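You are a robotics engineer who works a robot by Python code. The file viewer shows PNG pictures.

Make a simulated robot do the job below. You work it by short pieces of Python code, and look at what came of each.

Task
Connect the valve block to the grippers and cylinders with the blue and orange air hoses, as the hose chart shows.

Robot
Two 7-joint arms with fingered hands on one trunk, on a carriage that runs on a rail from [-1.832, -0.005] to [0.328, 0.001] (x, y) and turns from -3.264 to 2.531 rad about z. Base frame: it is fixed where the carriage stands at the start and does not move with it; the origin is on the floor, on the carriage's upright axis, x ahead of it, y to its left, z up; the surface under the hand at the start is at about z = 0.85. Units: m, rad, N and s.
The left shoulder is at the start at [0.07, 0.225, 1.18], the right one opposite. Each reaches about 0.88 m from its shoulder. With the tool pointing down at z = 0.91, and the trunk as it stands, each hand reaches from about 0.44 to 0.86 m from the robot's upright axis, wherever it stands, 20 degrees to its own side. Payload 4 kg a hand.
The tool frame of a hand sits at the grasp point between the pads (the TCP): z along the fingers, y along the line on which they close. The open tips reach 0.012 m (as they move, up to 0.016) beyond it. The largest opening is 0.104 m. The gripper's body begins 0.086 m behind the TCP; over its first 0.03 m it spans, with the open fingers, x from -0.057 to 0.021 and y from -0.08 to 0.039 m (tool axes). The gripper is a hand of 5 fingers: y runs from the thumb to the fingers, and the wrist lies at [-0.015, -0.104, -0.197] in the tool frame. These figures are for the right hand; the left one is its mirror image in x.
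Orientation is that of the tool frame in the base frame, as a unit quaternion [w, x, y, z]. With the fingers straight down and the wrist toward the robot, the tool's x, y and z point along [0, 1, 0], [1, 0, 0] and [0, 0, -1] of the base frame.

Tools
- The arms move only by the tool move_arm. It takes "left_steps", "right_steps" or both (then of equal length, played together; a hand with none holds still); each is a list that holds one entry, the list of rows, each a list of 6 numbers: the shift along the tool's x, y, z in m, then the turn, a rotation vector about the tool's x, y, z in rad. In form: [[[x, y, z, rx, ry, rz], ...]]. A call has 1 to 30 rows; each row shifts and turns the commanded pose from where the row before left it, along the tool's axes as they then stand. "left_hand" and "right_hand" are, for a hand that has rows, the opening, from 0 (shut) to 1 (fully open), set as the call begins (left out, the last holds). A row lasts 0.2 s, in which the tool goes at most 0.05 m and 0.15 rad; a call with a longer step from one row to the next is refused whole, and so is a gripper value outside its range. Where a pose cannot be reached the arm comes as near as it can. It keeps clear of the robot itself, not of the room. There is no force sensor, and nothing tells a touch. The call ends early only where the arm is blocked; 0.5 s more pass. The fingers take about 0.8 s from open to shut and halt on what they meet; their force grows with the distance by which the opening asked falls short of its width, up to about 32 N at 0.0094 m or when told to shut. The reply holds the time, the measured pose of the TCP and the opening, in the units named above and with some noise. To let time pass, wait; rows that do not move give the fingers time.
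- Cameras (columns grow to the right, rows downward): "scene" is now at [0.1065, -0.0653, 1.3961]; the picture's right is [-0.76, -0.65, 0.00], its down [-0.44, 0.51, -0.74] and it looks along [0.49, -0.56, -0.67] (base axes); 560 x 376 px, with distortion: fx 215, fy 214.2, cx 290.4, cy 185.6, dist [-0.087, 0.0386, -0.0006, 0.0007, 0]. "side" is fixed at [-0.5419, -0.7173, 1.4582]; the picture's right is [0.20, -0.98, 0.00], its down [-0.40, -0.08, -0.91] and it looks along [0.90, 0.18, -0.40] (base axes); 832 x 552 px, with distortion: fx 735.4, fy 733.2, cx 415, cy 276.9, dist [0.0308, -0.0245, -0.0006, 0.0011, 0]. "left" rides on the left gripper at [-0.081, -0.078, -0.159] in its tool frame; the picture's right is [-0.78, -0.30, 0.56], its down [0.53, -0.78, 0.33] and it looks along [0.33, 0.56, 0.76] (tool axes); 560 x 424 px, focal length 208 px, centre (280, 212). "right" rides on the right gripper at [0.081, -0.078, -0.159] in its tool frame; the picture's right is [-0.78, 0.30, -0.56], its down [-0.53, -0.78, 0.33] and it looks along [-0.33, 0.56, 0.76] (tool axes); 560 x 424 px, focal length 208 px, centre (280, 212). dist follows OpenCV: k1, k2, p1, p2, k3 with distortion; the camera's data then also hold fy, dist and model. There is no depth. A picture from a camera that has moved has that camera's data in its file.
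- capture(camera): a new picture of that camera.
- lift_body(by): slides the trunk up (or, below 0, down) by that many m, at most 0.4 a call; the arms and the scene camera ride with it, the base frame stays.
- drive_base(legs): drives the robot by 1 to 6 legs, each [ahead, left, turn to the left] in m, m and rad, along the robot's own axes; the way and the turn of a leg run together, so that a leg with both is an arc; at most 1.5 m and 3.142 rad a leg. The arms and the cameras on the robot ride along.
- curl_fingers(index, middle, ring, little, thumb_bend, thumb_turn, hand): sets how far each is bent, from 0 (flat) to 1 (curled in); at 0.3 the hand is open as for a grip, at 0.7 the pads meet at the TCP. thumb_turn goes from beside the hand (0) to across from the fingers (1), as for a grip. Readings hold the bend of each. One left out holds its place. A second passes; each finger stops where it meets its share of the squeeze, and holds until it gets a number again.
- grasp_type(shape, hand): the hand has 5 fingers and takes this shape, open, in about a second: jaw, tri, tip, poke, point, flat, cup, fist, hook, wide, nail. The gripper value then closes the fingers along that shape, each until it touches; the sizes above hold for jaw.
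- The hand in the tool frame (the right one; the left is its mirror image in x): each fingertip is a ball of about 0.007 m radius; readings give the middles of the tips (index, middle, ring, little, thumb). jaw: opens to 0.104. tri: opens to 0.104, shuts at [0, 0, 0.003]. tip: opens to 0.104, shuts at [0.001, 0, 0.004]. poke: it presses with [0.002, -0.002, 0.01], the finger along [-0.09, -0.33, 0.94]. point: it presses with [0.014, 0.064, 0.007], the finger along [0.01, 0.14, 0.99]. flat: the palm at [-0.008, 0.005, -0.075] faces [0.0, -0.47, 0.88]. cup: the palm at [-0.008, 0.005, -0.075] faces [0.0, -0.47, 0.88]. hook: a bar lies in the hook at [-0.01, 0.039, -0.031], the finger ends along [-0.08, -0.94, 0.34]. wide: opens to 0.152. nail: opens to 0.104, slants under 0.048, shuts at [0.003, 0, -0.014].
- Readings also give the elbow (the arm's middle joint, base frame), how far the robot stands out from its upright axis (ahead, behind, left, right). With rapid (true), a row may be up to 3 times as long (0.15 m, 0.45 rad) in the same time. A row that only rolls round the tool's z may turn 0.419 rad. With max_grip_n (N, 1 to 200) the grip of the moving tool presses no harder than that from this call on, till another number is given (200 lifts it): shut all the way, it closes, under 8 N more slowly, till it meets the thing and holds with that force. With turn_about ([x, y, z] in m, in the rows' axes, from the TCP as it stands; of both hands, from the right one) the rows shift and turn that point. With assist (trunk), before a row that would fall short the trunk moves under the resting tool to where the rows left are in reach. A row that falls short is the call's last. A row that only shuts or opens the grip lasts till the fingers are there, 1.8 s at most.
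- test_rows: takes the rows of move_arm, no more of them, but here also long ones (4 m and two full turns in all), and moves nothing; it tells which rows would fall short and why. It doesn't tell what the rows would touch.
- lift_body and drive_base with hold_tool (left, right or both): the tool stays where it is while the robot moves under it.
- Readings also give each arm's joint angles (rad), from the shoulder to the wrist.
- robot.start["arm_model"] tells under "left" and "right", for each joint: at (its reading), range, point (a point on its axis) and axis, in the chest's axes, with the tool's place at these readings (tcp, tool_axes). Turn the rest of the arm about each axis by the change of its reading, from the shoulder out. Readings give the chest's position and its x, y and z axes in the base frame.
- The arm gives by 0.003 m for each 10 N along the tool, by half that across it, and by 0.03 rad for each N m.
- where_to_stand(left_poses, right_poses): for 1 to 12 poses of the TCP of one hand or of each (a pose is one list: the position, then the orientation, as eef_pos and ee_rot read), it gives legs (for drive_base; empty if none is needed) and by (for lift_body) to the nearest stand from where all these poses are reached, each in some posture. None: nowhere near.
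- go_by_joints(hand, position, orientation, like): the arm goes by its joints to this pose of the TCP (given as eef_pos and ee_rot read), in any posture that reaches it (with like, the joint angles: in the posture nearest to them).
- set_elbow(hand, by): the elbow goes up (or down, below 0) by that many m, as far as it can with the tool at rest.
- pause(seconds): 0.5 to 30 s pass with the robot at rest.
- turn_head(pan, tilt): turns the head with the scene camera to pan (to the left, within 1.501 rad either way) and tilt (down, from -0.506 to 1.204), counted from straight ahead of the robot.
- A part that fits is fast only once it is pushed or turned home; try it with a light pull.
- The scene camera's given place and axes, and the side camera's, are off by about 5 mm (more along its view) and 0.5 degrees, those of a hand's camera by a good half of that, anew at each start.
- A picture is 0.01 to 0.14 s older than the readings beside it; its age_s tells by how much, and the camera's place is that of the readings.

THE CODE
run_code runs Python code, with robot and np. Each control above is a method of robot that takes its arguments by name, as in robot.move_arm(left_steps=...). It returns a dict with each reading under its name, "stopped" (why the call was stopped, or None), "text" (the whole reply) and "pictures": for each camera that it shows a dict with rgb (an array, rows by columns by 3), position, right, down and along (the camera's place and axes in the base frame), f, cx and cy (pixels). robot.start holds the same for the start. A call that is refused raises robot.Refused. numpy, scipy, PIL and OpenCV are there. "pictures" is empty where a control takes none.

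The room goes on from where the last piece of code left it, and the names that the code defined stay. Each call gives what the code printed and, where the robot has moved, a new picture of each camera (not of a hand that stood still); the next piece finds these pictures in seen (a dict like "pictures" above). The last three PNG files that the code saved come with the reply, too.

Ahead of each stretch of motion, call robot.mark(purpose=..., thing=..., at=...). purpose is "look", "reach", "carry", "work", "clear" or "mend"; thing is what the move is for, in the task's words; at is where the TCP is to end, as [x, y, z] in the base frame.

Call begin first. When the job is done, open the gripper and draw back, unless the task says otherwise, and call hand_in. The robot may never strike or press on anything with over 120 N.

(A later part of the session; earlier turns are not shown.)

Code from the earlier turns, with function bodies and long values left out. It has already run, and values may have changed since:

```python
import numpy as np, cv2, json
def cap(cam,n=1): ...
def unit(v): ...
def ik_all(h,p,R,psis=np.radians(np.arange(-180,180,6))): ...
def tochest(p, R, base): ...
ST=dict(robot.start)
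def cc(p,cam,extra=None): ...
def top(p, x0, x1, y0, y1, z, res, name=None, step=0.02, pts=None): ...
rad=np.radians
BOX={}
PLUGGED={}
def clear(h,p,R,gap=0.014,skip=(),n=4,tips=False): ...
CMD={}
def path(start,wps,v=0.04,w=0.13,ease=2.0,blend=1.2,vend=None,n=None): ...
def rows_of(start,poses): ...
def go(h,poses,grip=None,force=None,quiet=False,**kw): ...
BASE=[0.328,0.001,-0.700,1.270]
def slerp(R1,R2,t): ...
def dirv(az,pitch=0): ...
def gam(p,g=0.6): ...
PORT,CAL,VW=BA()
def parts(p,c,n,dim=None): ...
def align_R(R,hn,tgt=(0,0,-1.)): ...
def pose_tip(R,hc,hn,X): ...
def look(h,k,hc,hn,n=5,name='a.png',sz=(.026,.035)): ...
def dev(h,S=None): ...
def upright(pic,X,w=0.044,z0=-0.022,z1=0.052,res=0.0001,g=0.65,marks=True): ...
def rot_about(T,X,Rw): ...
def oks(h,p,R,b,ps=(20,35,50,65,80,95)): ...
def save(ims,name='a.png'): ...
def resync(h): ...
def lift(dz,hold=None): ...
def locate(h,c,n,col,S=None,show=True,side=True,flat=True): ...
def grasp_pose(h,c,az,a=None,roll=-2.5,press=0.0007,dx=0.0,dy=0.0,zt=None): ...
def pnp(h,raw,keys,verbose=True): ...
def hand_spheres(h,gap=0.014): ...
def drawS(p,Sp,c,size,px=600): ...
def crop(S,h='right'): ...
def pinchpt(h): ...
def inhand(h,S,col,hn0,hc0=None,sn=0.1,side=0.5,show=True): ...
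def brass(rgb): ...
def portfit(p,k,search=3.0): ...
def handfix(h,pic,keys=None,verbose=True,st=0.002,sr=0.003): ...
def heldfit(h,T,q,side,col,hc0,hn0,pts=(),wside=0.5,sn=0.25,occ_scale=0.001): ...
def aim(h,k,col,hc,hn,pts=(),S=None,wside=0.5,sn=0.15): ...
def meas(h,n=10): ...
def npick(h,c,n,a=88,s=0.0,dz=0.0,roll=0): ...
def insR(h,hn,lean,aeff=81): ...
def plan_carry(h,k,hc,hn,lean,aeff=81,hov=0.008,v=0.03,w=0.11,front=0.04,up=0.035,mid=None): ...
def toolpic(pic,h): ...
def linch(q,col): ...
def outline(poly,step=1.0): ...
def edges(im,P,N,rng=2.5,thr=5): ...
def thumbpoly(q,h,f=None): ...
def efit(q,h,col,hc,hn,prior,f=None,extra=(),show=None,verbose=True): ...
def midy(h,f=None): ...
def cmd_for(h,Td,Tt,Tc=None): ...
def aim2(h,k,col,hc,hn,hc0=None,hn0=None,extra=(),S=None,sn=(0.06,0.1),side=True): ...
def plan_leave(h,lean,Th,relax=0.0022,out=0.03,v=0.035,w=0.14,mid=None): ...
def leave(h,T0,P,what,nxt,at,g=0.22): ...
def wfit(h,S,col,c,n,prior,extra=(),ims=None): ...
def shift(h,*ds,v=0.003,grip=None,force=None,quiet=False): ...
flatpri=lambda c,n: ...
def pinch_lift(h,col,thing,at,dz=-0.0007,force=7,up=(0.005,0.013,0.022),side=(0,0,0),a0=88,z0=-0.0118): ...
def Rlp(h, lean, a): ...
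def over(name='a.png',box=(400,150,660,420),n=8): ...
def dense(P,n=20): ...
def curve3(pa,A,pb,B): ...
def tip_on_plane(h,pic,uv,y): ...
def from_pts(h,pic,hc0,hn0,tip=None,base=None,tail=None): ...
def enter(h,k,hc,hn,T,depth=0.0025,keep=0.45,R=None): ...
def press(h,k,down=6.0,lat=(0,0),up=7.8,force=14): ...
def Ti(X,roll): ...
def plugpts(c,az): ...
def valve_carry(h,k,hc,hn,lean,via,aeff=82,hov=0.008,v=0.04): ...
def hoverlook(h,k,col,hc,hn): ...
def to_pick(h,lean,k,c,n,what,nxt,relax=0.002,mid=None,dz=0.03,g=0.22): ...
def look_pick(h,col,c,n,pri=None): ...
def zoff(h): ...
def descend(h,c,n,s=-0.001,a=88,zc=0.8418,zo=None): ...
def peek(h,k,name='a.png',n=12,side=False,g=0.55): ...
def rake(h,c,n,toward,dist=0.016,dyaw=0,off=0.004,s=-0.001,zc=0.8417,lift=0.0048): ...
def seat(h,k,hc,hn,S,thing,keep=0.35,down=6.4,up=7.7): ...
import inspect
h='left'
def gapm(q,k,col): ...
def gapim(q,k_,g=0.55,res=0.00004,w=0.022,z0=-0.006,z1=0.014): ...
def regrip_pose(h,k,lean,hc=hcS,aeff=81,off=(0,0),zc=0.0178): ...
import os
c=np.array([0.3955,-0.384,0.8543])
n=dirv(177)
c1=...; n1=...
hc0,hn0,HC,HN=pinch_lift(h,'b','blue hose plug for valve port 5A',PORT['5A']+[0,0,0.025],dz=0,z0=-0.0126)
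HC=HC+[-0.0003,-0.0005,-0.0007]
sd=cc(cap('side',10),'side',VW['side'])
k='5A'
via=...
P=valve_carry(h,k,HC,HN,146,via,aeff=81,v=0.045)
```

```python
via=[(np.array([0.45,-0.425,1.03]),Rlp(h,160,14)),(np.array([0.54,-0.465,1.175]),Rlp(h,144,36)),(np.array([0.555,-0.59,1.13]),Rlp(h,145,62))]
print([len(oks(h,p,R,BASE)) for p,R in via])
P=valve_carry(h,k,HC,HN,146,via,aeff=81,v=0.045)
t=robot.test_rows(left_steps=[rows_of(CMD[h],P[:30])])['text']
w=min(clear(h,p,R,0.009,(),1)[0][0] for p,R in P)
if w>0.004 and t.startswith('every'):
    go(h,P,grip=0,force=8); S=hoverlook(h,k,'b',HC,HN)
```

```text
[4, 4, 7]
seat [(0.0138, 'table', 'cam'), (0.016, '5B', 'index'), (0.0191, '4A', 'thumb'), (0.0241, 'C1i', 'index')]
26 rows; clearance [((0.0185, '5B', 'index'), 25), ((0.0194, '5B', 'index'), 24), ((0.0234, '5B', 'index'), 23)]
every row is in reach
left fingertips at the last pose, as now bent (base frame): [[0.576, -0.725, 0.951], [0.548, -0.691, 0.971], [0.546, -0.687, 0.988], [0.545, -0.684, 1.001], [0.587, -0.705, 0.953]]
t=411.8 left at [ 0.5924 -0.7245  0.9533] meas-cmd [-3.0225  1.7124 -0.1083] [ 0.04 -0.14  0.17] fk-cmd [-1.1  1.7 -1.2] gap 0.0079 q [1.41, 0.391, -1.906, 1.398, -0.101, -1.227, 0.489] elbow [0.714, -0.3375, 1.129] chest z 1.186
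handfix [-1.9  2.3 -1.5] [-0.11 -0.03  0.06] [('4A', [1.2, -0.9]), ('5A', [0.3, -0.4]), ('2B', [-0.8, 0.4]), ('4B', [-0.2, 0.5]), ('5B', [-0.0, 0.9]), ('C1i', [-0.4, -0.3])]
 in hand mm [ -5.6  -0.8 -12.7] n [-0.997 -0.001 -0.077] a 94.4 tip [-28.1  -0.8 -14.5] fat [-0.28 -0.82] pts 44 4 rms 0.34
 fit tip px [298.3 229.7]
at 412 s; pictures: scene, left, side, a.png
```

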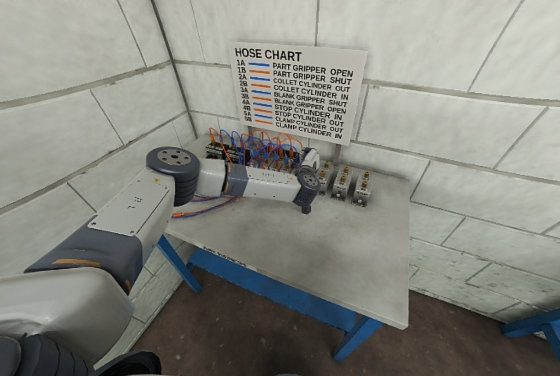

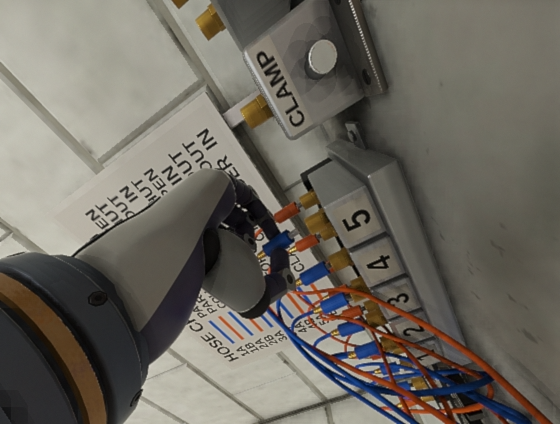

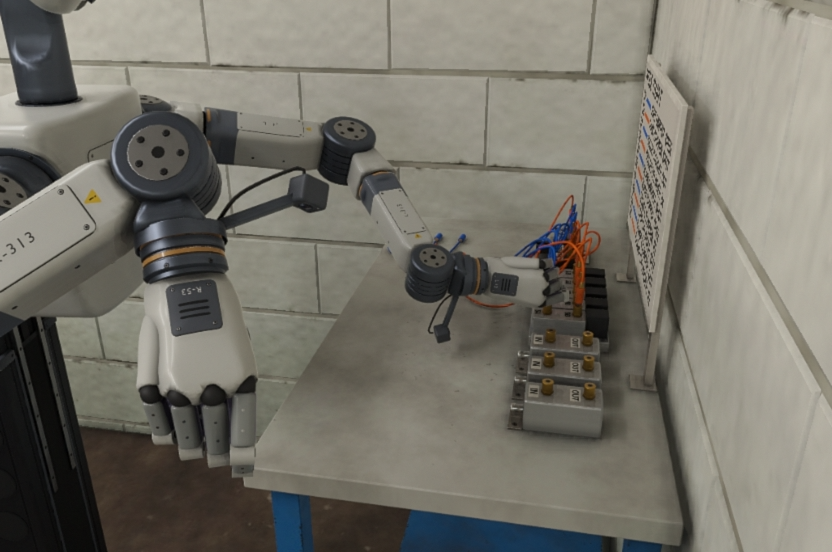

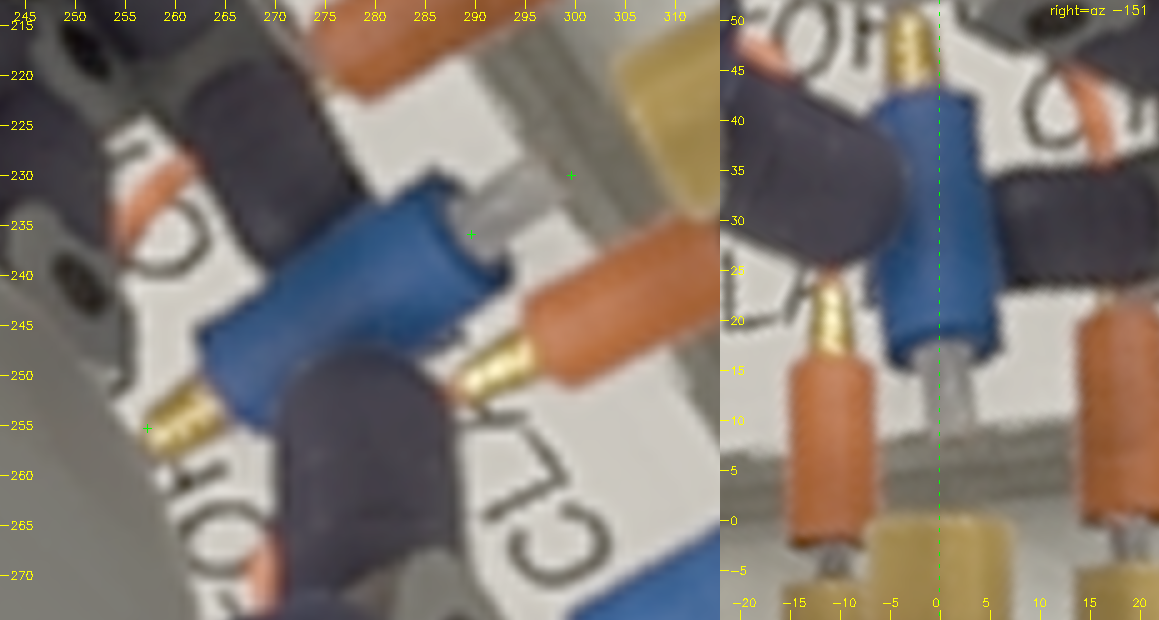

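```python
def seat2(h,k,hc,hn,S,thing,keep=0.15,down=6.8,up=8.4):
    d0=(S['T'][0][2]-CMD[h][0][2])*1e3
    robot.mark(purpose='work',thing=thing,at=[float(x) for x in (CMD[h][0]-[0,0,0.016]).round(3)])
    enter(h,k,hc,hn,S['T'],keep=keep); E=peek(h,k,name='t.png'); dz=E['d'][2]-d0; print(' give on entry',round(dz,1),'centre-port',((E['T'][0]+E['T'][1]@hc-PORT[k])*1e3).round(1))
    if dz>2.6: print('STOP: too much give'); return E,E,E
    shift(h,(0,0,-down),v=0.0025,grip=0,force=14); A=peek(h,k,name='t.png')
    shift(h,(0,0,up),v=0.004); B=peek(h,k,name='t.png'); print(' push',round(A['d'][2]-d0,1),'pull',round(B['d'][2]-d0,1),'centre-port',[((X['T'][0]+X['T'][1]@hc-PORT[k])*1e3).round(1).tolist() for X in (A,B)])
    os.remove('t.png'); save([E['ims'][0],A['ims'][0],B['ims'][0]],'b.png'); save([gapim(X['q'],k) for X in (E,A,B)],'c.png'); return E,A,B
hc2,hn2=from_pts(h,S[h],HC,HN,(298.7,230.0),(289.3,235.6),(257.2,255.6))
E,A,B=seat2(h,k,hc2,hn2,S,'blue hose plug into valve port 5A')
```

```text
in hand [ -5.8  -0.8 -13.8] [-1.    -0.002  0.001] a 90.0 len err mm 0.1
 tip-port [-2.5  2.7  6.8] tilt 8.9 az 147.0
t=413.5 left at [ 0.5921 -0.7252  0.943 ] meas-cmd [-3.0747  1.9147 -0.3359] [-0.12 -0.09  0.18] fk-cmd [-0.5  1.9 -0.2] gap 0.0072 q [1.41, 0.379, -1.929, 1.381, -0.101, -1.223, 0.515] elbow [0.7081, -0.3418, 1.1267] chest z 1.1838
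 handfix [-2.1  2.4 -0.4]
 give on entry 1.1 centre-port [-0.2 -0.  20. ]
t=414.4 left at [ 0.5934 -0.7254  0.9397] meas-cmd [-1.7747  1.7147  3.1641] [-0.12 -0.09  0.18] fk-cmd [-1.4  2.   3.4] gap 0.0065 q [1.401, 0.375, -1.929, 1.37, -0.112, -1.22, 0.52] elbow [0.7044, -0.3439, 1.1213] chest z 1.1835
 handfix [-2.4  2.3  3.4]
t=415.4 left at [ 0.5935 -0.7265  0.9418] meas-cmd [-1.6747  0.6147 -3.1359] [0.08 0.01 0.18] fk-cmd [-2.2  2.5 -3.4] gap 0.0064 q [1.407, 0.382, -1.925, 1.386, -0.103, -1.225, 0.511] elbow [0.7113, -0.3402, 1.1226] chest z 1.1831
 handfix [-1.7  3.2 -3.7]
 push 4.9 pull -2.3 centre-port [[-0.4, -0.1, 17.0], [0.3, 0.8, 18.3]]
at 415 s; pictures: scene, left, side, b.png, c.png
```

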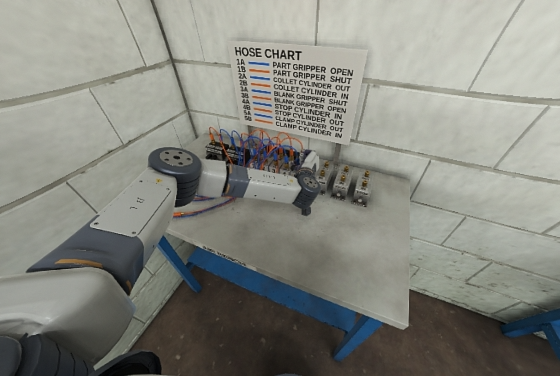

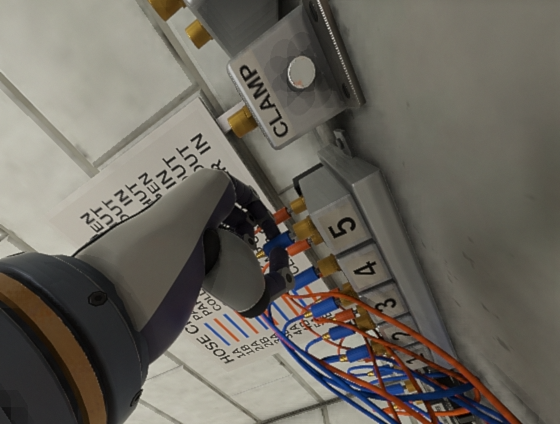

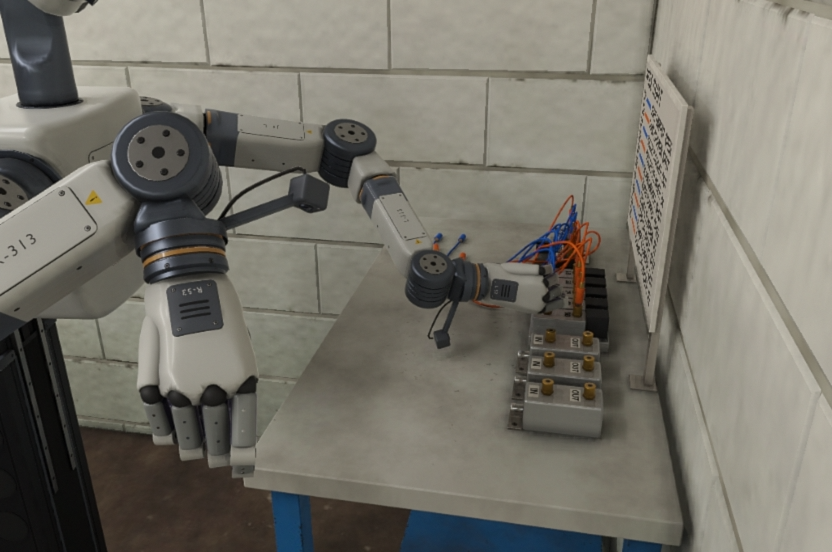

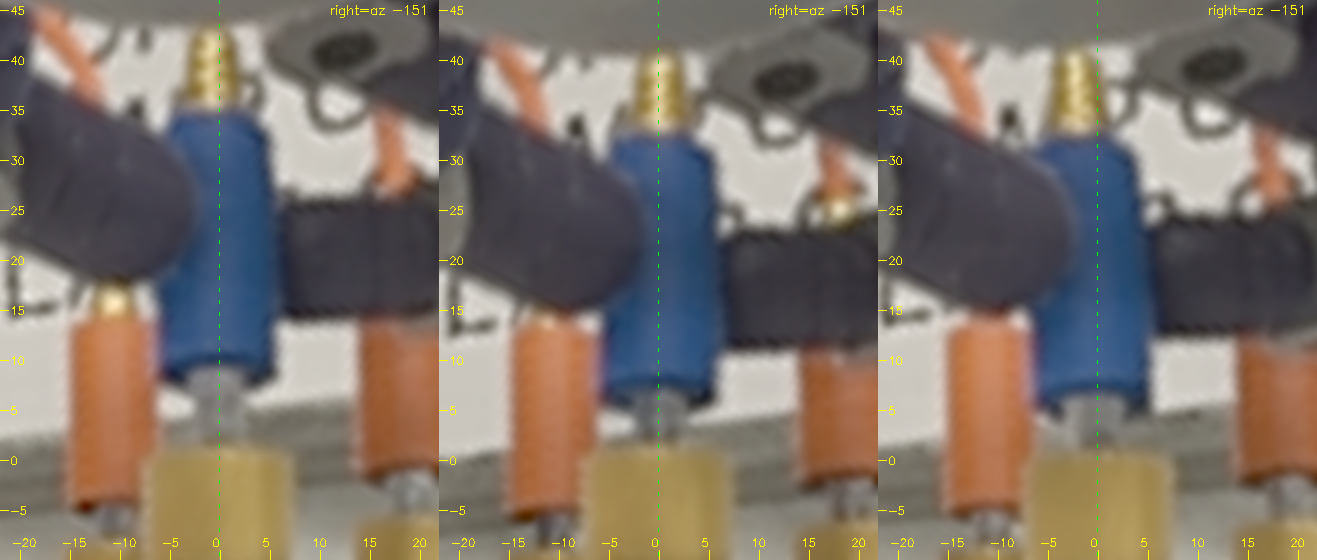

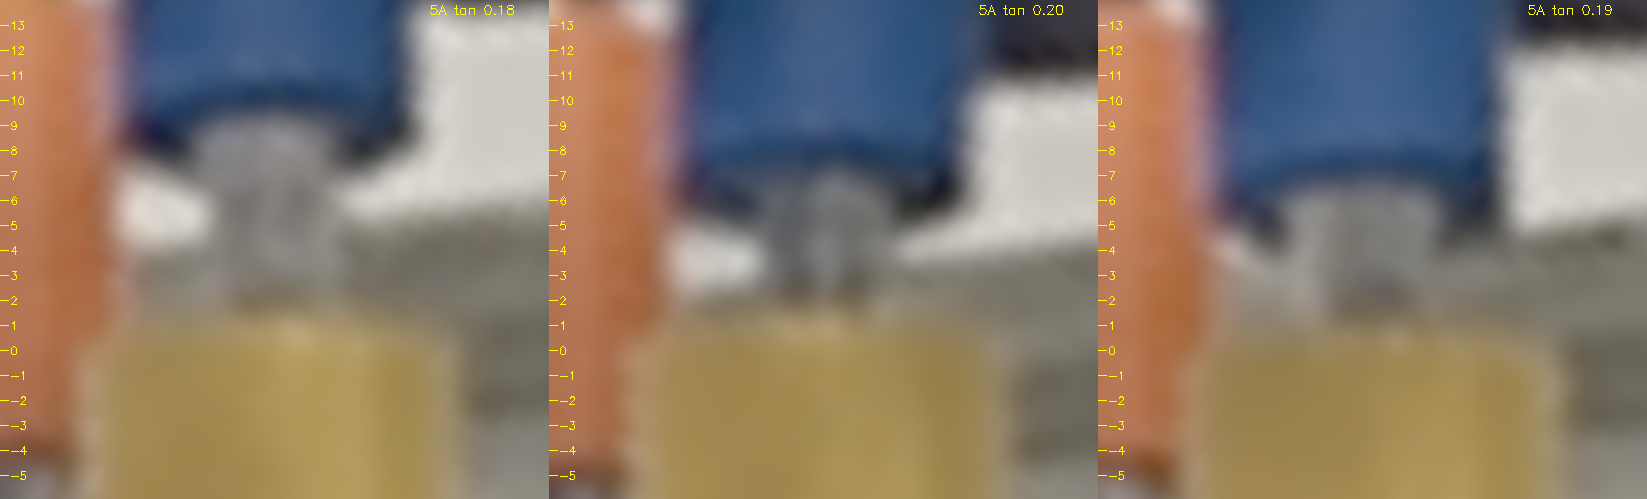

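```python
PLUGGED['5A']='b'
print(BOX); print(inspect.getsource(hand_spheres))
hcR=np.array([0.0045,-0.0004,-0.012]); hnR=unit(np.array([1,0,0.03]))
sav=dict(PLUGGED)
for k_ in ('C1o','C1i','C2o','C2i','C3o','C3i'):
    print(k_)
    for lean in (40,50,60,70,80,90,100,110,120,130,140):
        R1=insR('right',hnR,lean,81); T=pose_tip(R1,hcR,hnR,PORT[k_]-[0,0,0.006]); print('  ',lean,clear('right',*T,0.022,skip=(k_,),n=3))
    PLUGGED[k_]='x'
PLUGGED.clear(); PLUGGED.update(sav)
```

```text
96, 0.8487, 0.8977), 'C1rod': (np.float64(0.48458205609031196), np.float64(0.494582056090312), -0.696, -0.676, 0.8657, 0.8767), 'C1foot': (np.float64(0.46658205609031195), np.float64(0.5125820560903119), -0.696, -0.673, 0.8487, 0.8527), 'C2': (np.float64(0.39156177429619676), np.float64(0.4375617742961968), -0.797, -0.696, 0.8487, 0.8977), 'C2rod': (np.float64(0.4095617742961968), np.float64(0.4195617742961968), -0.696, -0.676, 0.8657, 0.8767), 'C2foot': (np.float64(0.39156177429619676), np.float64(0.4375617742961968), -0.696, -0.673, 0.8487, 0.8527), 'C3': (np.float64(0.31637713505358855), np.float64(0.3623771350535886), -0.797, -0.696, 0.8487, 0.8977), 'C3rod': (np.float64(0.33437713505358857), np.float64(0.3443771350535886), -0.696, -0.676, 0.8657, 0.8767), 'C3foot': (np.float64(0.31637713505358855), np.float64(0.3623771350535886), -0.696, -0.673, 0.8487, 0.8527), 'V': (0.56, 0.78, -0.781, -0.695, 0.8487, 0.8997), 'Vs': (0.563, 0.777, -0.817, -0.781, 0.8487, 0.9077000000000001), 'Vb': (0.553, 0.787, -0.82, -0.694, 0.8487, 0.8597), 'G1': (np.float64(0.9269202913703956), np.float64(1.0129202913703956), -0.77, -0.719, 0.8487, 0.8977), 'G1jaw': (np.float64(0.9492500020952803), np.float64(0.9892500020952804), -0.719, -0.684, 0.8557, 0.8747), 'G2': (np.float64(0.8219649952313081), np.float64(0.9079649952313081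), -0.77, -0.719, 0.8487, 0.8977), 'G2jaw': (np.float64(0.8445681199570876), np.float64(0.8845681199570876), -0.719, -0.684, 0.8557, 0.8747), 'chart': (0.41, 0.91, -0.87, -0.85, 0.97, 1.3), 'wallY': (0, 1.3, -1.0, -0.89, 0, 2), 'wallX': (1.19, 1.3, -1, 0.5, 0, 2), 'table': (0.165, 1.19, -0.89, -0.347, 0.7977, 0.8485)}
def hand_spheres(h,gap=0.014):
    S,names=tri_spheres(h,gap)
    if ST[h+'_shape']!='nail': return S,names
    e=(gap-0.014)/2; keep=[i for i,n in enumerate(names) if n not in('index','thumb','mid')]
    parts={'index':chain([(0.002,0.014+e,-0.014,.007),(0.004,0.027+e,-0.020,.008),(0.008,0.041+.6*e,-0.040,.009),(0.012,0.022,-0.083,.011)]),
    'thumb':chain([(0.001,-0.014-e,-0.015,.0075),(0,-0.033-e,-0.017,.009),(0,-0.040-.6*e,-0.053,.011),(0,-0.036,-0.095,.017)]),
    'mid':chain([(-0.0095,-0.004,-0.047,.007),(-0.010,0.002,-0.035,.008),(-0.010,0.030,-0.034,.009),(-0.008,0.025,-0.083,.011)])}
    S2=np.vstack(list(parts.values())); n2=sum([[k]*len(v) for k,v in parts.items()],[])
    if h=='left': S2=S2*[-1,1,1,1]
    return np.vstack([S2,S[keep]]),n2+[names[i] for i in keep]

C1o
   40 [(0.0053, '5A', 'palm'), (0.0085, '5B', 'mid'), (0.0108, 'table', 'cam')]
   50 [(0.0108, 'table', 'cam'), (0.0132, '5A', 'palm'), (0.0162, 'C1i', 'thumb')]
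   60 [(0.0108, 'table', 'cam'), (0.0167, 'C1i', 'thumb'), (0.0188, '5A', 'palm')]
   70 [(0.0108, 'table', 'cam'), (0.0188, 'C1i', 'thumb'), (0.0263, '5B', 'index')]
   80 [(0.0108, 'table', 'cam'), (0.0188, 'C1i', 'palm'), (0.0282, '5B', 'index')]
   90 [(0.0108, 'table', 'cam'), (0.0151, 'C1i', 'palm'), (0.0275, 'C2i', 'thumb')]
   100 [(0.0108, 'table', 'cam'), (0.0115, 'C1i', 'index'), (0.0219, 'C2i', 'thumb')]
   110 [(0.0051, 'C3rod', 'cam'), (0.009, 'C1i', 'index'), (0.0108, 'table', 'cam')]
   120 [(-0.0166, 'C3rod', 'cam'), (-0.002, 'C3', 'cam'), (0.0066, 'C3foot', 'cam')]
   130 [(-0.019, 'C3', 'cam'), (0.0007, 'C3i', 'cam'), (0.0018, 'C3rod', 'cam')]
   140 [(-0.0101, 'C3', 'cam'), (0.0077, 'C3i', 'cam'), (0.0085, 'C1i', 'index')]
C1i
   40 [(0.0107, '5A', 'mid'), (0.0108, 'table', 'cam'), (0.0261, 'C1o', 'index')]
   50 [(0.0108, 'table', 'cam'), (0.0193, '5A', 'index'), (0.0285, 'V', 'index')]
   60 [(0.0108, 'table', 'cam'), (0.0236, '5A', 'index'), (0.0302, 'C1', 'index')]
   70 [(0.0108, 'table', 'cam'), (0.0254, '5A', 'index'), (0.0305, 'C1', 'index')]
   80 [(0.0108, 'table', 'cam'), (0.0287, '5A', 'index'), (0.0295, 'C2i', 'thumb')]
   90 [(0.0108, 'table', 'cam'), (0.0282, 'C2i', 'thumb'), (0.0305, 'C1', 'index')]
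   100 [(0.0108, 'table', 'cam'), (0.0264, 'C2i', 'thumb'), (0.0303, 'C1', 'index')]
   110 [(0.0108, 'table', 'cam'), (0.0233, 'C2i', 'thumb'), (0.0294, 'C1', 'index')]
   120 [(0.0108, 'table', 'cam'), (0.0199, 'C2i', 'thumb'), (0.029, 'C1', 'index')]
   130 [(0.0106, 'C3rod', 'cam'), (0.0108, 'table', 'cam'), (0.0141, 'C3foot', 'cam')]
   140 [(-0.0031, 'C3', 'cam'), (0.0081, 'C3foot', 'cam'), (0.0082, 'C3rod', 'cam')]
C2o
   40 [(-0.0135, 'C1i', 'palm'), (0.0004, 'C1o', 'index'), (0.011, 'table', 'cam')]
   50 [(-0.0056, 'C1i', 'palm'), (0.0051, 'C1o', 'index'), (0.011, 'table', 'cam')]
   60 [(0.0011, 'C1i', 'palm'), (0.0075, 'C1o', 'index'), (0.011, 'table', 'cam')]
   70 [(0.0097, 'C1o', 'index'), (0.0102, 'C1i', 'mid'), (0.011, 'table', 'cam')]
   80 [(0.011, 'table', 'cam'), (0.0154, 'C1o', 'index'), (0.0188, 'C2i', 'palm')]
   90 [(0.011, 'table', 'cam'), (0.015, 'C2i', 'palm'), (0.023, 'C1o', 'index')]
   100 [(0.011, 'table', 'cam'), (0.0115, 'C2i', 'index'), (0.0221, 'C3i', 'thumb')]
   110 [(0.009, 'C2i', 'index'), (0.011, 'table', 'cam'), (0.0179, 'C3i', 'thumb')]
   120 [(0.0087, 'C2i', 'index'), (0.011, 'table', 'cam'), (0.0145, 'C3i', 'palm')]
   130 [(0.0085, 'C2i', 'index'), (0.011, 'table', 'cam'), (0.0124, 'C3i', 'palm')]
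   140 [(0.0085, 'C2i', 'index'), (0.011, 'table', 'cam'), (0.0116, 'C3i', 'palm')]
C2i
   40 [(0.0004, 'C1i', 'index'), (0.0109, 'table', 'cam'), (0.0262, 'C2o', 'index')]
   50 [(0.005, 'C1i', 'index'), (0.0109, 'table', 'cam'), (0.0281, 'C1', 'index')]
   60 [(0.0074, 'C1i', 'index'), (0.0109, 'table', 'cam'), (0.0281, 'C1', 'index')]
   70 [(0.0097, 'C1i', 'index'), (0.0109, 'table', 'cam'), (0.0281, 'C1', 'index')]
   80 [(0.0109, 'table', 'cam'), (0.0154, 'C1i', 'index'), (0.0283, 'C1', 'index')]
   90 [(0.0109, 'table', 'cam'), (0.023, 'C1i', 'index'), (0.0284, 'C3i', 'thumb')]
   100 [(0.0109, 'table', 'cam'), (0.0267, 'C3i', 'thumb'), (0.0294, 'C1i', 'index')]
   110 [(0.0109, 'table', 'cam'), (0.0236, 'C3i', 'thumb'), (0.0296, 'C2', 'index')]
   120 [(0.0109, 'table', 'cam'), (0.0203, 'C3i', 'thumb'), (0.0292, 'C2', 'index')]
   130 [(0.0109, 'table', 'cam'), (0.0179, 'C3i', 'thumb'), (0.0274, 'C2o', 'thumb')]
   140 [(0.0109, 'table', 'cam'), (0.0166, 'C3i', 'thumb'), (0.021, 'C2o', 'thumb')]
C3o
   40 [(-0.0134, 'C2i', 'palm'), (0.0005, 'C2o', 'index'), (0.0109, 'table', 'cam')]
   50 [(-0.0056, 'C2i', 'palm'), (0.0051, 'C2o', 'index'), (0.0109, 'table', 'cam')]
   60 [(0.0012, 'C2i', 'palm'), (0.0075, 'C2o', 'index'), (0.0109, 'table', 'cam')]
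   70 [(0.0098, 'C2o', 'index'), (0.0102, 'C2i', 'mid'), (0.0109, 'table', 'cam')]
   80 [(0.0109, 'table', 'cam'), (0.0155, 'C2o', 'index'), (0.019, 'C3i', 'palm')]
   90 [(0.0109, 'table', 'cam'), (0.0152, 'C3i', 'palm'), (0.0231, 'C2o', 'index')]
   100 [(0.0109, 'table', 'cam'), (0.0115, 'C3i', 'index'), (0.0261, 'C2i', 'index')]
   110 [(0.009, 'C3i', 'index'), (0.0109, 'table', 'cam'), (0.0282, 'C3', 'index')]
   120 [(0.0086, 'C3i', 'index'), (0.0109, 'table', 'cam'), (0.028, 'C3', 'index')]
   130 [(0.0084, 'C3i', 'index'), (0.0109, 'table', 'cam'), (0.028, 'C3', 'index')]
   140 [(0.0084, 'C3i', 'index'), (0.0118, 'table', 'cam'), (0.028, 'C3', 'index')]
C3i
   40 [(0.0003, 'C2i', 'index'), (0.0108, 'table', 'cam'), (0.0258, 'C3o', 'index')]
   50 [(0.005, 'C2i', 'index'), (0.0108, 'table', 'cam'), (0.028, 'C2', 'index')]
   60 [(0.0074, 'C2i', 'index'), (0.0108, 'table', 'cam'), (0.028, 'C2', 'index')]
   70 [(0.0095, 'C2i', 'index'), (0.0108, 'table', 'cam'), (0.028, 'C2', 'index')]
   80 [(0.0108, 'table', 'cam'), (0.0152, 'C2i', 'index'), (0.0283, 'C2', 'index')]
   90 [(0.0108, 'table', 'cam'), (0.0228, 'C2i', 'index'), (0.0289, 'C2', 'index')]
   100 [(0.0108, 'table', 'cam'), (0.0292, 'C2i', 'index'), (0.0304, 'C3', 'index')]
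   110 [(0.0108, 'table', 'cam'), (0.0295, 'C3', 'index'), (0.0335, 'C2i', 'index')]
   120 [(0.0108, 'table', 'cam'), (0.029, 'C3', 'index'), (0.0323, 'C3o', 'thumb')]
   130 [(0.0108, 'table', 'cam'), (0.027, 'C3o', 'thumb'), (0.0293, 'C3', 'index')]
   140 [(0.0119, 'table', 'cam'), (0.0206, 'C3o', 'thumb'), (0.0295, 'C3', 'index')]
at 415 s; pictures: none, as the robot has not moved
```

```python
picks=[((0.95,-0.42),30),((0.888,-0.40),25),((1.02,-0.458),0),((1.025,-0.512),-10),((0.95,-0.465),10),((0.91,-0.527),0)]
ins=[('C1o',100),('C1i',112),('C2o',105),('C2i',112),('C3o',105),('C3i',112)]
for cz in (1.1845,1.23):
  for th in (-0.7,-0.55,-0.4,-0.25,-0.1,0.05):
    b=[0.328,0.001,th,cz]
    a=[len(oks('right',*npick('right',np.r_[c,0.8543],dirv(az),88,dz=0.002),b)) for c,az in picks]
    i=[len(oks('right',*pose_tip(insR('right',hnR,l,81),hcR,hnR,PORT[k_]),b)) for k_,l in ins]
    print(cz,th,a,i)
print(CMD['right'][0],CMD['right'][1].round(2),ST['right_joint angles'],ST['right_elbow'],ST['left_joint angles'])
print(robot.start['arm_model']['right'].keys() if isinstance(robot.start['arm_model']['right'],dict) else '')
```

```text
1.1845 -0.7 [0, 9, 0, 0, 0, 0] [10, 11, 12, 11, 11, 11]
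1.1845 -0.55 [9, 9, 0, 0, 0, 0] [10, 11, 12, 9, 14, 11]
1.1845 -0.4 [9, 9, 0, 0, 9, 9] [10, 16, 14, 12, 12, 9]
1.1845 -0.25 [9, 9, 0, 0, 9, 9] [12, 11, 11, 8, 8, 8]
1.1845 -0.1 [9, 9, 9, 0, 9, 9] [10, 8, 8, 8, 8, 8]
1.1845 0.05 [9, 9, 9, 9, 9, 9] [8, 8, 8, 8, 8, 7]
1.23 -0.7 [0, 9, 0, 0, 0, 0] [11, 12, 12, 11, 11, 11]
1.23 -0.55 [9, 9, 0, 0, 0, 0] [11, 12, 12, 11, 13, 9]
1.23 -0.4 [9, 8, 0, 0, 9, 9] [11, 12, 12, 12, 11, 9]
1.23 -0.25 [9, 8, 0, 0, 9, 9] [12, 11, 11, 9, 8, 8]
1.23 -0.1 [8, 8, 0, 0, 9, 9] [12, 9, 8, 7, 7, 7]
1.23 0.05 [8, 8, 9, 0, 8, 8] [9, 8, 7, 7, 7, 7]
[-0.1242 -0.4979  1.1091] [[ 0.49 -0.87  0.02]
 [-0.87 -0.49 -0.03]
 [ 0.03  0.   -1.  ]] [0.857, 1.424, -0.387, 2.019, 0.967, -2.019, 1.433] [-0.2076, -0.1987, 1.1571] [1.407, 0.382, -1.925, 1.386, -0.103, -1.225, 0.511]
dict_keys(['at', 'range', 'point', 'axis', 'slides', 'tcp', 'tool_axes'])
at 415 s; pictures: none, as the robot has not moved
```

```python
b=[0.328,0.001,0.08,1.1845]
print(robot.start['arm_model']['right']['range'])
for k_,l in ins[:1]+ins[-2:]:
    T=pose_tip(insR('right',hnR,l,81),hcR,hnR,PORT[k_]); print(k_)
    for s in oks('right',*T,b): print('   ',s[0],s[1].round(2))
for c,az in (picks[0],picks[3]):
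    print(c)
    for s in oks('right',*npick('right',np.r_[c,0.8543],dirv(az),88,dz=0.002),b): print('   ',s[0],s[1].round(2))
print(robot.start['left_eef_pos'] if 'left_eef_pos' in robot.start else [k for k in robot.start.keys()])
```

```text
[[-1.15192, 2.96706], [-0.40143, 2.56563], [-2.56563, 2.56563], [0.03491, 2.51327], [-2.86234, 2.86234], [-2.00713, 2.00713], [-3.00197, 3.00197]]
C1o
    20 [-0.33  0.24  1.64  1.75  1.31 -0.85 -2.34]
    20 [-0.33  0.24  1.64  1.75 -1.83  0.85  0.8 ]
    35 [-0.53  0.24  1.51  1.75  1.43 -0.65 -2.28]
    35 [-0.53  0.24  1.51  1.75 -1.71  0.65  0.86]
    50 [-0.73  0.26  1.38  1.75  1.57 -0.44 -2.25]
    50 [-0.73  0.26  1.38  1.75 -1.58  0.44  0.89]
    65 [-0.93  0.31  1.26  1.75  1.79 -0.24 -2.32]
    65 [-0.93  0.31  1.26  1.75 -1.35  0.24  0.83]
C3o
    20 [-0.47  0.27  1.99  1.49  1.64 -1.22 -2.64]
    20 [-0.47  0.27  1.99  1.49 -1.5   1.22  0.51]
    35 [-0.64  0.21  1.84  1.49  1.84 -1.04 -2.67]
    35 [-0.64  0.21  1.84  1.49 -1.3   1.04  0.47]
    50 [-0.81  0.18  1.67  1.49  2.08 -0.87 -2.75]
    50 [-0.81  0.18  1.67  1.49 -1.06  0.87  0.39]
    65 [-0.98  0.18  1.5   1.49 -0.76  0.73  0.23]
C3i
    20 [-0.45  0.18  2.05  1.59  1.7  -1.39 -2.64]
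    20 [-0.45  0.18  2.05  1.59 -1.44  1.39  0.5 ]
    35 [-0.62  0.11  1.88  1.59  1.9  -1.2  -2.69]
    35 [-0.62  0.11  1.88  1.59 -1.25  1.2   0.45]
    50 [-0.8   0.07  1.71  1.59  2.11 -1.03 -2.78]
    50 [-0.8   0.07  1.71  1.59 -1.03  1.03  0.36]
    65 [-0.98  0.06  1.53  1.59 -0.76  0.88  0.22]
(0.95, -0.42)
    20 [ 0.46  0.4   0.05  1.55 -0.17 -1.64  0.93]
    35 [ 0.47  0.58 -0.14  1.55  0.03 -1.65  1.11]
    50 [ 0.52  0.75 -0.37  1.55  0.23 -1.63  1.3 ]
    65 [ 0.65  0.91 -0.66  1.55  0.41 -1.57  1.48]
    65 [ 0.65  0.91 -0.66  1.55 -2.73  1.57 -1.66]
    80 [ 0.89  1.03 -1.05  1.55  0.59 -1.48  1.65]
    80 [ 0.89  1.03 -1.05  1.55 -2.55  1.48 -1.5 ]
    95 [ 1.23  1.07 -1.54  1.55  0.75 -1.36  1.79]
    95 [ 1.23  1.07 -1.54  1.55 -2.39  1.36 -1.35]
(1.025, -0.512)
    20 [ 1.06  0.42 -0.16  0.51 -0.3  -1.54  1.55]
    35 [ 1.08  0.48 -0.42  0.51 -0.05 -1.55  1.62]
    50 [ 1.12  0.54 -0.69  0.51  0.2  -1.54  1.68]
    65 [ 1.18  0.58 -0.98  0.51  0.45 -1.52  1.75]
    65 [ 1.18  0.58 -0.98  0.51 -2.69  1.52 -1.39]
    80 [ 1.25  0.61 -1.27  0.51  0.7  -1.49  1.8 ]
    80 [ 1.25  0.61 -1.27  0.51 -2.44  1.49 -1.34]
    95 [ 1.33  0.62 -1.57  0.51  0.95 -1.44  1.85]
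    95 [ 1.33  0.62 -1.57  0.51 -2.2   1.44 -1.29]
[0.6062, -0.055, 1.1695]
at 415 s; pictures: none, as the robot has not moved
```

```python
def follow(h,P,b,psi=45,q0=None):
    out=[]
    for p,R in P:
        so=[s[0] for s in ik_all(h,*tochest(p,R,b),psis=rad([psi])) if s[0][3]>0.2]
        if not so: out.append(None); continue
        q=min(so,key=lambda q:np.abs(q-q0).sum() if q0 is not None else q[5]); out.append(q); q0=q
    return out
for th in (0.05,-0.3):
  b=[0.328,0.001,th,1.1845]
  for k_,l in (('C1o',95),('C3o',100),('C3i',100)):
    T0=npick('right',np.r_[0.95,-0.42,0.8543],dirv(30),88,dz=0.02); T1=pose_tip(insR('right',hnR,l,81),hcR,hnR,PORT[k_])
    P=path(T0,[(np.array([0.88,-0.45,1.02]),Rlp('right',35,10)),(np.array([0.70,-0.52,1.15]),Rlp('right',60,38)),(T1[0]+[0.03,0.13,0.12],Rlp('right',l-8,72)),T1],v=0.09,w=0.25)
    print(th,k_); Q=follow('right',P,b)
    for q in Q: print('   ',None if q is None else q.round(2))
```

```text
0.05 C1o
    [ 0.58  0.71 -0.33  1.59  0.19 -1.73  1.2 ]
    [ 0.64  0.76 -0.3   1.68  0.23 -1.9   1.09]
    None
    None
    None
    None
    None
    None
    [-0.72  0.31  1.38  2.41  0.47 -1.01 -0.9 ]
    [-0.69  0.22  1.37  2.14  0.71 -0.64 -1.32]
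    [-0.66  0.24  1.36  1.9   1.06 -0.46 -1.78]
    [-0.65  0.26  1.35  1.81  1.23 -0.43 -1.98]
0.05 C3o
    [ 0.58  0.71 -0.33  1.59  0.19 -1.74  1.19]
    [ 0.64  0.76 -0.3   1.69  0.23 -1.9   1.08]
    None
    None
    None
    None
    None
    None
    None
    [-0.79  0.    1.79  2.28  1.28 -0.89 -1.59]
    [-0.76  0.04  1.74  1.96  1.6  -0.79 -2.13]
    [-0.73  0.13  1.69  1.69  1.83 -0.79 -2.5 ]
    [-0.73  0.17  1.68  1.58  1.91 -0.8  -2.63]
0.05 C3i
    [ 0.58  0.71 -0.33  1.59  0.19 -1.73  1.2 ]
    [ 0.64  0.76 -0.3   1.68  0.23 -1.9   1.09]
    None
    None
    None
    None
    None
    None
    None
    [-0.76 -0.14  1.84  2.42  1.32 -0.91 -1.61]
    [-0.72 -0.11  1.77  2.12  1.6  -0.83 -2.13]
    [-0.7  -0.03  1.71  1.87  1.79 -0.81 -2.46]
    [-0.7   0.01  1.7   1.77  1.86 -0.82 -2.58]
-0.3 C1o
    [ 0.96  0.32 -0.76  1.21  0.19 -1.6   1.2 ]
    [ 1.01  0.36 -0.73  1.33  0.21 -1.77  1.09]
    [ 1.07  0.42 -0.68  1.48  0.22 -1.97  0.9 ]
    None
    None
    None
    None
    [ 0.    0.88  0.41  2.44  0.15 -1.67 -0.44]
    [-0.4   0.68  0.75  2.39  0.2  -1.16 -0.69]
    [-0.49  0.55  0.83  2.17  0.31 -0.72 -0.97]
    [-0.47  0.52  0.84  1.94  0.53 -0.46 -1.27]
    [-0.46  0.52  0.84  1.86  0.66 -0.38 -1.43]
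-0.3 C3o
    [ 0.96  0.32 -0.76  1.21  0.19 -1.6   1.19]
    [ 1.01  0.36 -0.73  1.33  0.21 -1.77  1.08]
    [ 1.08  0.42 -0.68  1.48  0.22 -1.98  0.89]
    None
    None
    None
    None
    None
    None
    [-0.71  0.34  1.33  2.41  0.91 -0.89 -1.26]
    [-0.67  0.3   1.3   2.11  1.27 -0.69 -1.83]
    [-0.63  0.35  1.25  1.85  1.58 -0.63 -2.27]
    [-0.61  0.38  1.24  1.75  1.7  -0.63 -2.43]
-0.3 C3i
    [ 0.96  0.32 -0.76  1.21  0.19 -1.6   1.2 ]
    [ 1.01  0.36 -0.73  1.33  0.21 -1.77  1.09]
    [ 1.07  0.42 -0.68  1.48  0.22 -1.97  0.9 ]
    None
    None
    None
    None
    None
    None
    None
    [-0.69  0.15  1.31  2.28  1.25 -0.71 -1.82]
    [-0.65  0.2   1.26  2.03  1.53 -0.64 -2.23]
    [-0.64  0.22  1.25  1.94  1.64 -0.64 -2.38]
at 415 s; pictures: none, as the robot has not moved
```

```python
def cyl_via(k_,l,p0,az0):
    x1=PORT[k_][0]
    return [(np.array([p0[0]-0.045,p0[1]-0.025,0.945]),Rlp('right',az0+14,4)),(np.array([0.77,-0.55,1.0]),Rlp('right',80,14)),(np.array([0.62,-0.625,1.05]),Rlp('right',102,42)),(np.array([x1+0.02,PORT[k_][1]*0.5-0.32,1.04]),Rlp('right',l+2,70))]
for th in (0.05,):
  b=[0.328,0.001,th,1.1845]
  for k_,l in (('C1o',98),('C3i',100)):
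    T0=npick('right',np.r_[0.95,-0.42,0.8543],dirv(30),88,dz=0.02); T1=pose_tip(insR('right',hnR,l,81),hcR,hnR,PORT[k_])
    P=path(T0,cyl_via(k_,l,T0[0],30)+[T1],v=0.09,w=0.25)
    print(th,k_); Qs=[follow('right',P,b,psi) for psi in (30,50,70)]
    for i in range(len(P)): print('   ',P[i][0].round(2),*[' '.join('%5.2f'%x for x in Q[i])+' |' if Q[i] is not None else ' '*41+' |' for Q in Qs])
```

```text
0.05 C1o
    [ 0.94 -0.43  0.88]  0.51  0.53 -0.09  1.60 -0.00 -1.72  0.97 |  0.59  0.77 -0.39  1.60  0.27 -1.69  1.22 |  0.80  0.97 -0.80  1.60  0.52 -1.59  1.46 |
    [ 0.91 -0.45  0.92]  0.48  0.60  0.00  1.75  0.08 -1.80  0.73 |  0.53  0.85 -0.26  1.75  0.35 -1.74  1.01 |  0.73  1.09 -0.66  1.75  0.59 -1.62  1.25 |
    [ 0.86 -0.48  0.96]  0.39  0.68  0.18  1.90  0.23 -1.84  0.44 |  0.35  0.95 -0.00  1.90  0.48 -1.73  0.72 |  0.44  1.22 -0.30  1.90  0.69 -1.57  0.96 |
    [ 0.81 -0.52  0.98]  0.24  0.74  0.43  1.99  0.42 -1.81  0.14 |  0.07  1.00  0.36  1.99  0.64 -1.66  0.41 | -0.17  1.27  0.37  1.99  0.82 -1.46  0.63 |
    [ 0.76 -0.55  1.  ]  0.06  0.78  0.69  2.07  0.60 -1.79 -0.15 | -0.24  1.00  0.74  2.07  0.79 -1.60  0.09 | -0.73  1.20  0.98  2.07  0.94 -1.36  0.29 |
    [ 0.7  -0.58  1.02] -0.13  0.76  0.97  2.17  0.72 -1.75 -0.43 | -0.52  0.92  1.08  2.17  0.88 -1.52 -0.21 | -1.02  1.04  1.32  2.17  1.00 -1.27 -0.02 |
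    [ 0.65 -0.61  1.04] -0.33  0.69  1.25  2.25  0.84 -1.66 -0.73 | -0.73  0.78  1.34  2.25  0.97 -1.40 -0.53 |  1.98  2.32 -1.65  2.25  1.05 -1.13 -0.35 |
    [ 0.59 -0.65  1.05] -0.47  0.54  1.46  2.27  0.92 -1.48 -1.05 | -0.83  0.57  1.48  2.27  1.01 -1.21 -0.86 |  1.94  2.55 -1.62  2.27  1.04 -0.93 -0.67 |
    [ 0.54 -0.69  1.04] -0.51  0.36  1.56  2.23  0.97 -1.21 -1.38 | -0.84  0.37  1.50  2.23  1.01 -0.94 -1.18 |                                           |
    [ 0.51 -0.74  1.  ] -0.49  0.25  1.55  2.06  1.07 -0.92 -1.76 | -0.79  0.27  1.43  2.06  1.09 -0.65 -1.55 | -1.09  0.33  1.33  2.06  0.97 -0.38 -1.23 |
    [ 0.49 -0.78  0.96] -0.46  0.23  1.51  1.86  1.22 -0.72 -2.09 | -0.74  0.27  1.36  1.86  1.29 -0.45 -1.93 | -1.01  0.34  1.22  1.86  1.21 -0.18 -1.63 |
    [ 0.49 -0.8   0.94] -0.45  0.24  1.50  1.78  1.30 -0.67 -2.22 | -0.72  0.28  1.33  1.78  1.42 -0.40 -2.11 | -0.98  0.36  1.19  1.78  1.52 -0.12 -2.00 |
0.05 C3i
    [ 0.94 -0.43  0.88]  0.51  0.53 -0.09  1.60 -0.00 -1.72  0.97 |  0.59  0.77 -0.39  1.60  0.27 -1.69  1.22 |  0.80  0.97 -0.80  1.60  0.52 -1.59  1.46 |
    [ 0.91 -0.45  0.92]  0.48  0.59  0.00  1.74  0.08 -1.80  0.74 |  0.53  0.85 -0.26  1.74  0.35 -1.74  1.01 |  0.73  1.08 -0.67  1.74  0.59 -1.62  1.26 |
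    [ 0.86 -0.48  0.96]  0.40  0.67  0.18  1.89  0.22 -1.84  0.45 |  0.36  0.95 -0.02  1.89  0.47 -1.74  0.73 |  0.46  1.22 -0.32  1.89  0.69 -1.58  0.97 |
    [ 0.82 -0.51  0.98]  0.24  0.74  0.42  1.99  0.41 -1.81  0.16 |  0.08  1.00  0.34  1.99  0.63 -1.66  0.42 | -0.15  1.27  0.34  1.99  0.81 -1.46  0.64 |
    [ 0.76 -0.55  1.  ]  0.07  0.78  0.67  2.07  0.59 -1.80 -0.13 | -0.22  1.00  0.71  2.07  0.78 -1.60  0.11 | -0.70  1.20  0.96  2.07  0.93 -1.37  0.31 |
    [ 0.71 -0.58  1.02] -0.12  0.77  0.95  2.16  0.71 -1.76 -0.41 | -0.50  0.93  1.06  2.16  0.88 -1.53 -0.19 | -1.01  1.05  1.30  2.16  0.99 -1.28 -0.00 |
    [ 0.65 -0.61  1.04] -0.32  0.70  1.24  2.25  0.84 -1.67 -0.71 | -0.72  0.78  1.34  2.25  0.97 -1.41 -0.51 |  1.98  2.31 -1.65  2.25  1.06 -1.14 -0.33 |
    [ 0.58 -0.63  1.05] -0.49  0.55  1.51  2.30  0.99 -1.55 -1.00 | -0.85  0.56  1.54  2.30  1.09 -1.27 -0.83 |                                           |
    [ 0.5  -0.65  1.05] -0.58  0.33  1.73  2.30  1.17 -1.40 -1.32 | -0.91  0.29  1.67  2.30  1.26 -1.09 -1.20 |                                           |
    [ 0.41 -0.67  1.04] -0.61  0.16  1.90  2.20  1.38 -1.28 -1.70 | -0.90  0.08  1.76  2.20  1.50 -0.96 -1.65 |                                           |
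    [ 0.36 -0.7   1.  ] -0.56  0.07  1.93  2.02  1.52 -1.16 -2.10 | -0.84 -0.01  1.74  2.02  1.71 -0.86 -2.11 | -1.13 -0.03  1.54  2.02  1.98 -0.56 -2.24 |
    [ 0.35 -0.73  0.96] -0.52  0.05  1.89  1.84  1.63 -1.05 -2.41 | -0.78 -0.01  1.67  1.84  1.87 -0.77 -2.48 | -1.05 -0.00  1.44  1.84  2.25 -0.52 -2.70 |
    [ 0.34 -0.74  0.94] -0.50  0.05  1.86  1.77  1.67 -1.02 -2.53 | -0.76  0.00  1.64  1.77  1.94 -0.75 -2.61 | -1.02  0.01  1.41  1.77  2.36 -0.52 -2.87 |
at 415 s; pictures: none, as the robot has not moved
```

```python
h='left'; th=BASE[2]; ah=np.array([np.cos(th),np.sin(th),0]); lf=np.array([-np.sin(th),np.cos(th),0])
pk=np.array([BASE[0],BASE[1],0])+0.44*ah+0.30*lf+[0,0,1.07]; Rk=Rlp(h,140,35); print(pk,len(oks(h,pk,Rk,BASE)))
p,R=CMD[h]; p0=p-[0,0,0.0023]; u=dirv(146)
P=path((p0,R),[(p0+0.028*u+[0,0,0.005],R,0.02),(p0+0.05*u+[0.005,0.03,0.045],slerp(R,Rk,0.1)),(np.array([0.60,-0.55,1.05]),slerp(R,Rk,0.6)),(pk,Rk)],v=0.045,w=0.14)
w=sorted([(clear(h,a,b,0.022,('5A',),1)[0],i) for i,(a,b) in enumerate(P)])[:2]; t=robot.test_rows(left_steps=[rows_of(CMD[h],P)])['text']; print(len(P),w,t[:150])
if w[0][0][0]>0.004 and t.startswith('every'):
    robot.mark(purpose='clear',thing='blue hose plug in valve port 5A',at=[float(x) for x in pk.round(3)])
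    go(h,[(p0,R)],quiet=True); go(h,[(p0,R)]*2,grip=0.22,quiet=True); go(h,P)
    sd,sc=over('a.png'); save([top(gam(sd,.8),0.55,1.10,-0.70,-0.33,0.853,0.0006)],'b.png')
```

```text
[ 0.6831 -0.3959  1.07  ] 0
12 [((0.0179, 'table', 'cam'), 0), ((0.0232, 'table', 'cam'), 1)] every row is in reach
left fingertips at the last pose, as now bent (base frame): [[0.667, -0.394, 1.079], [0.662, -0.376, 1.124], [0.67, -0.38, 1.138
t=420.5 left at [ 0.6813 -0.3956  1.0707] meas-cmd [-1.7783  0.2871  0.7   ] [-0.09 -0.29 -0.1 ] fk-cmd [-3.1  0.7 -0.9] gap 0.0234 q [1.731, 1.518, -1.494, 2.512, 1.105, -1.136, 0.072] elbow [0.8987, -0.0335, 1.1939] chest z 1.1856
at 421 s; pictures: scene, left, side, a.png, b.png
```

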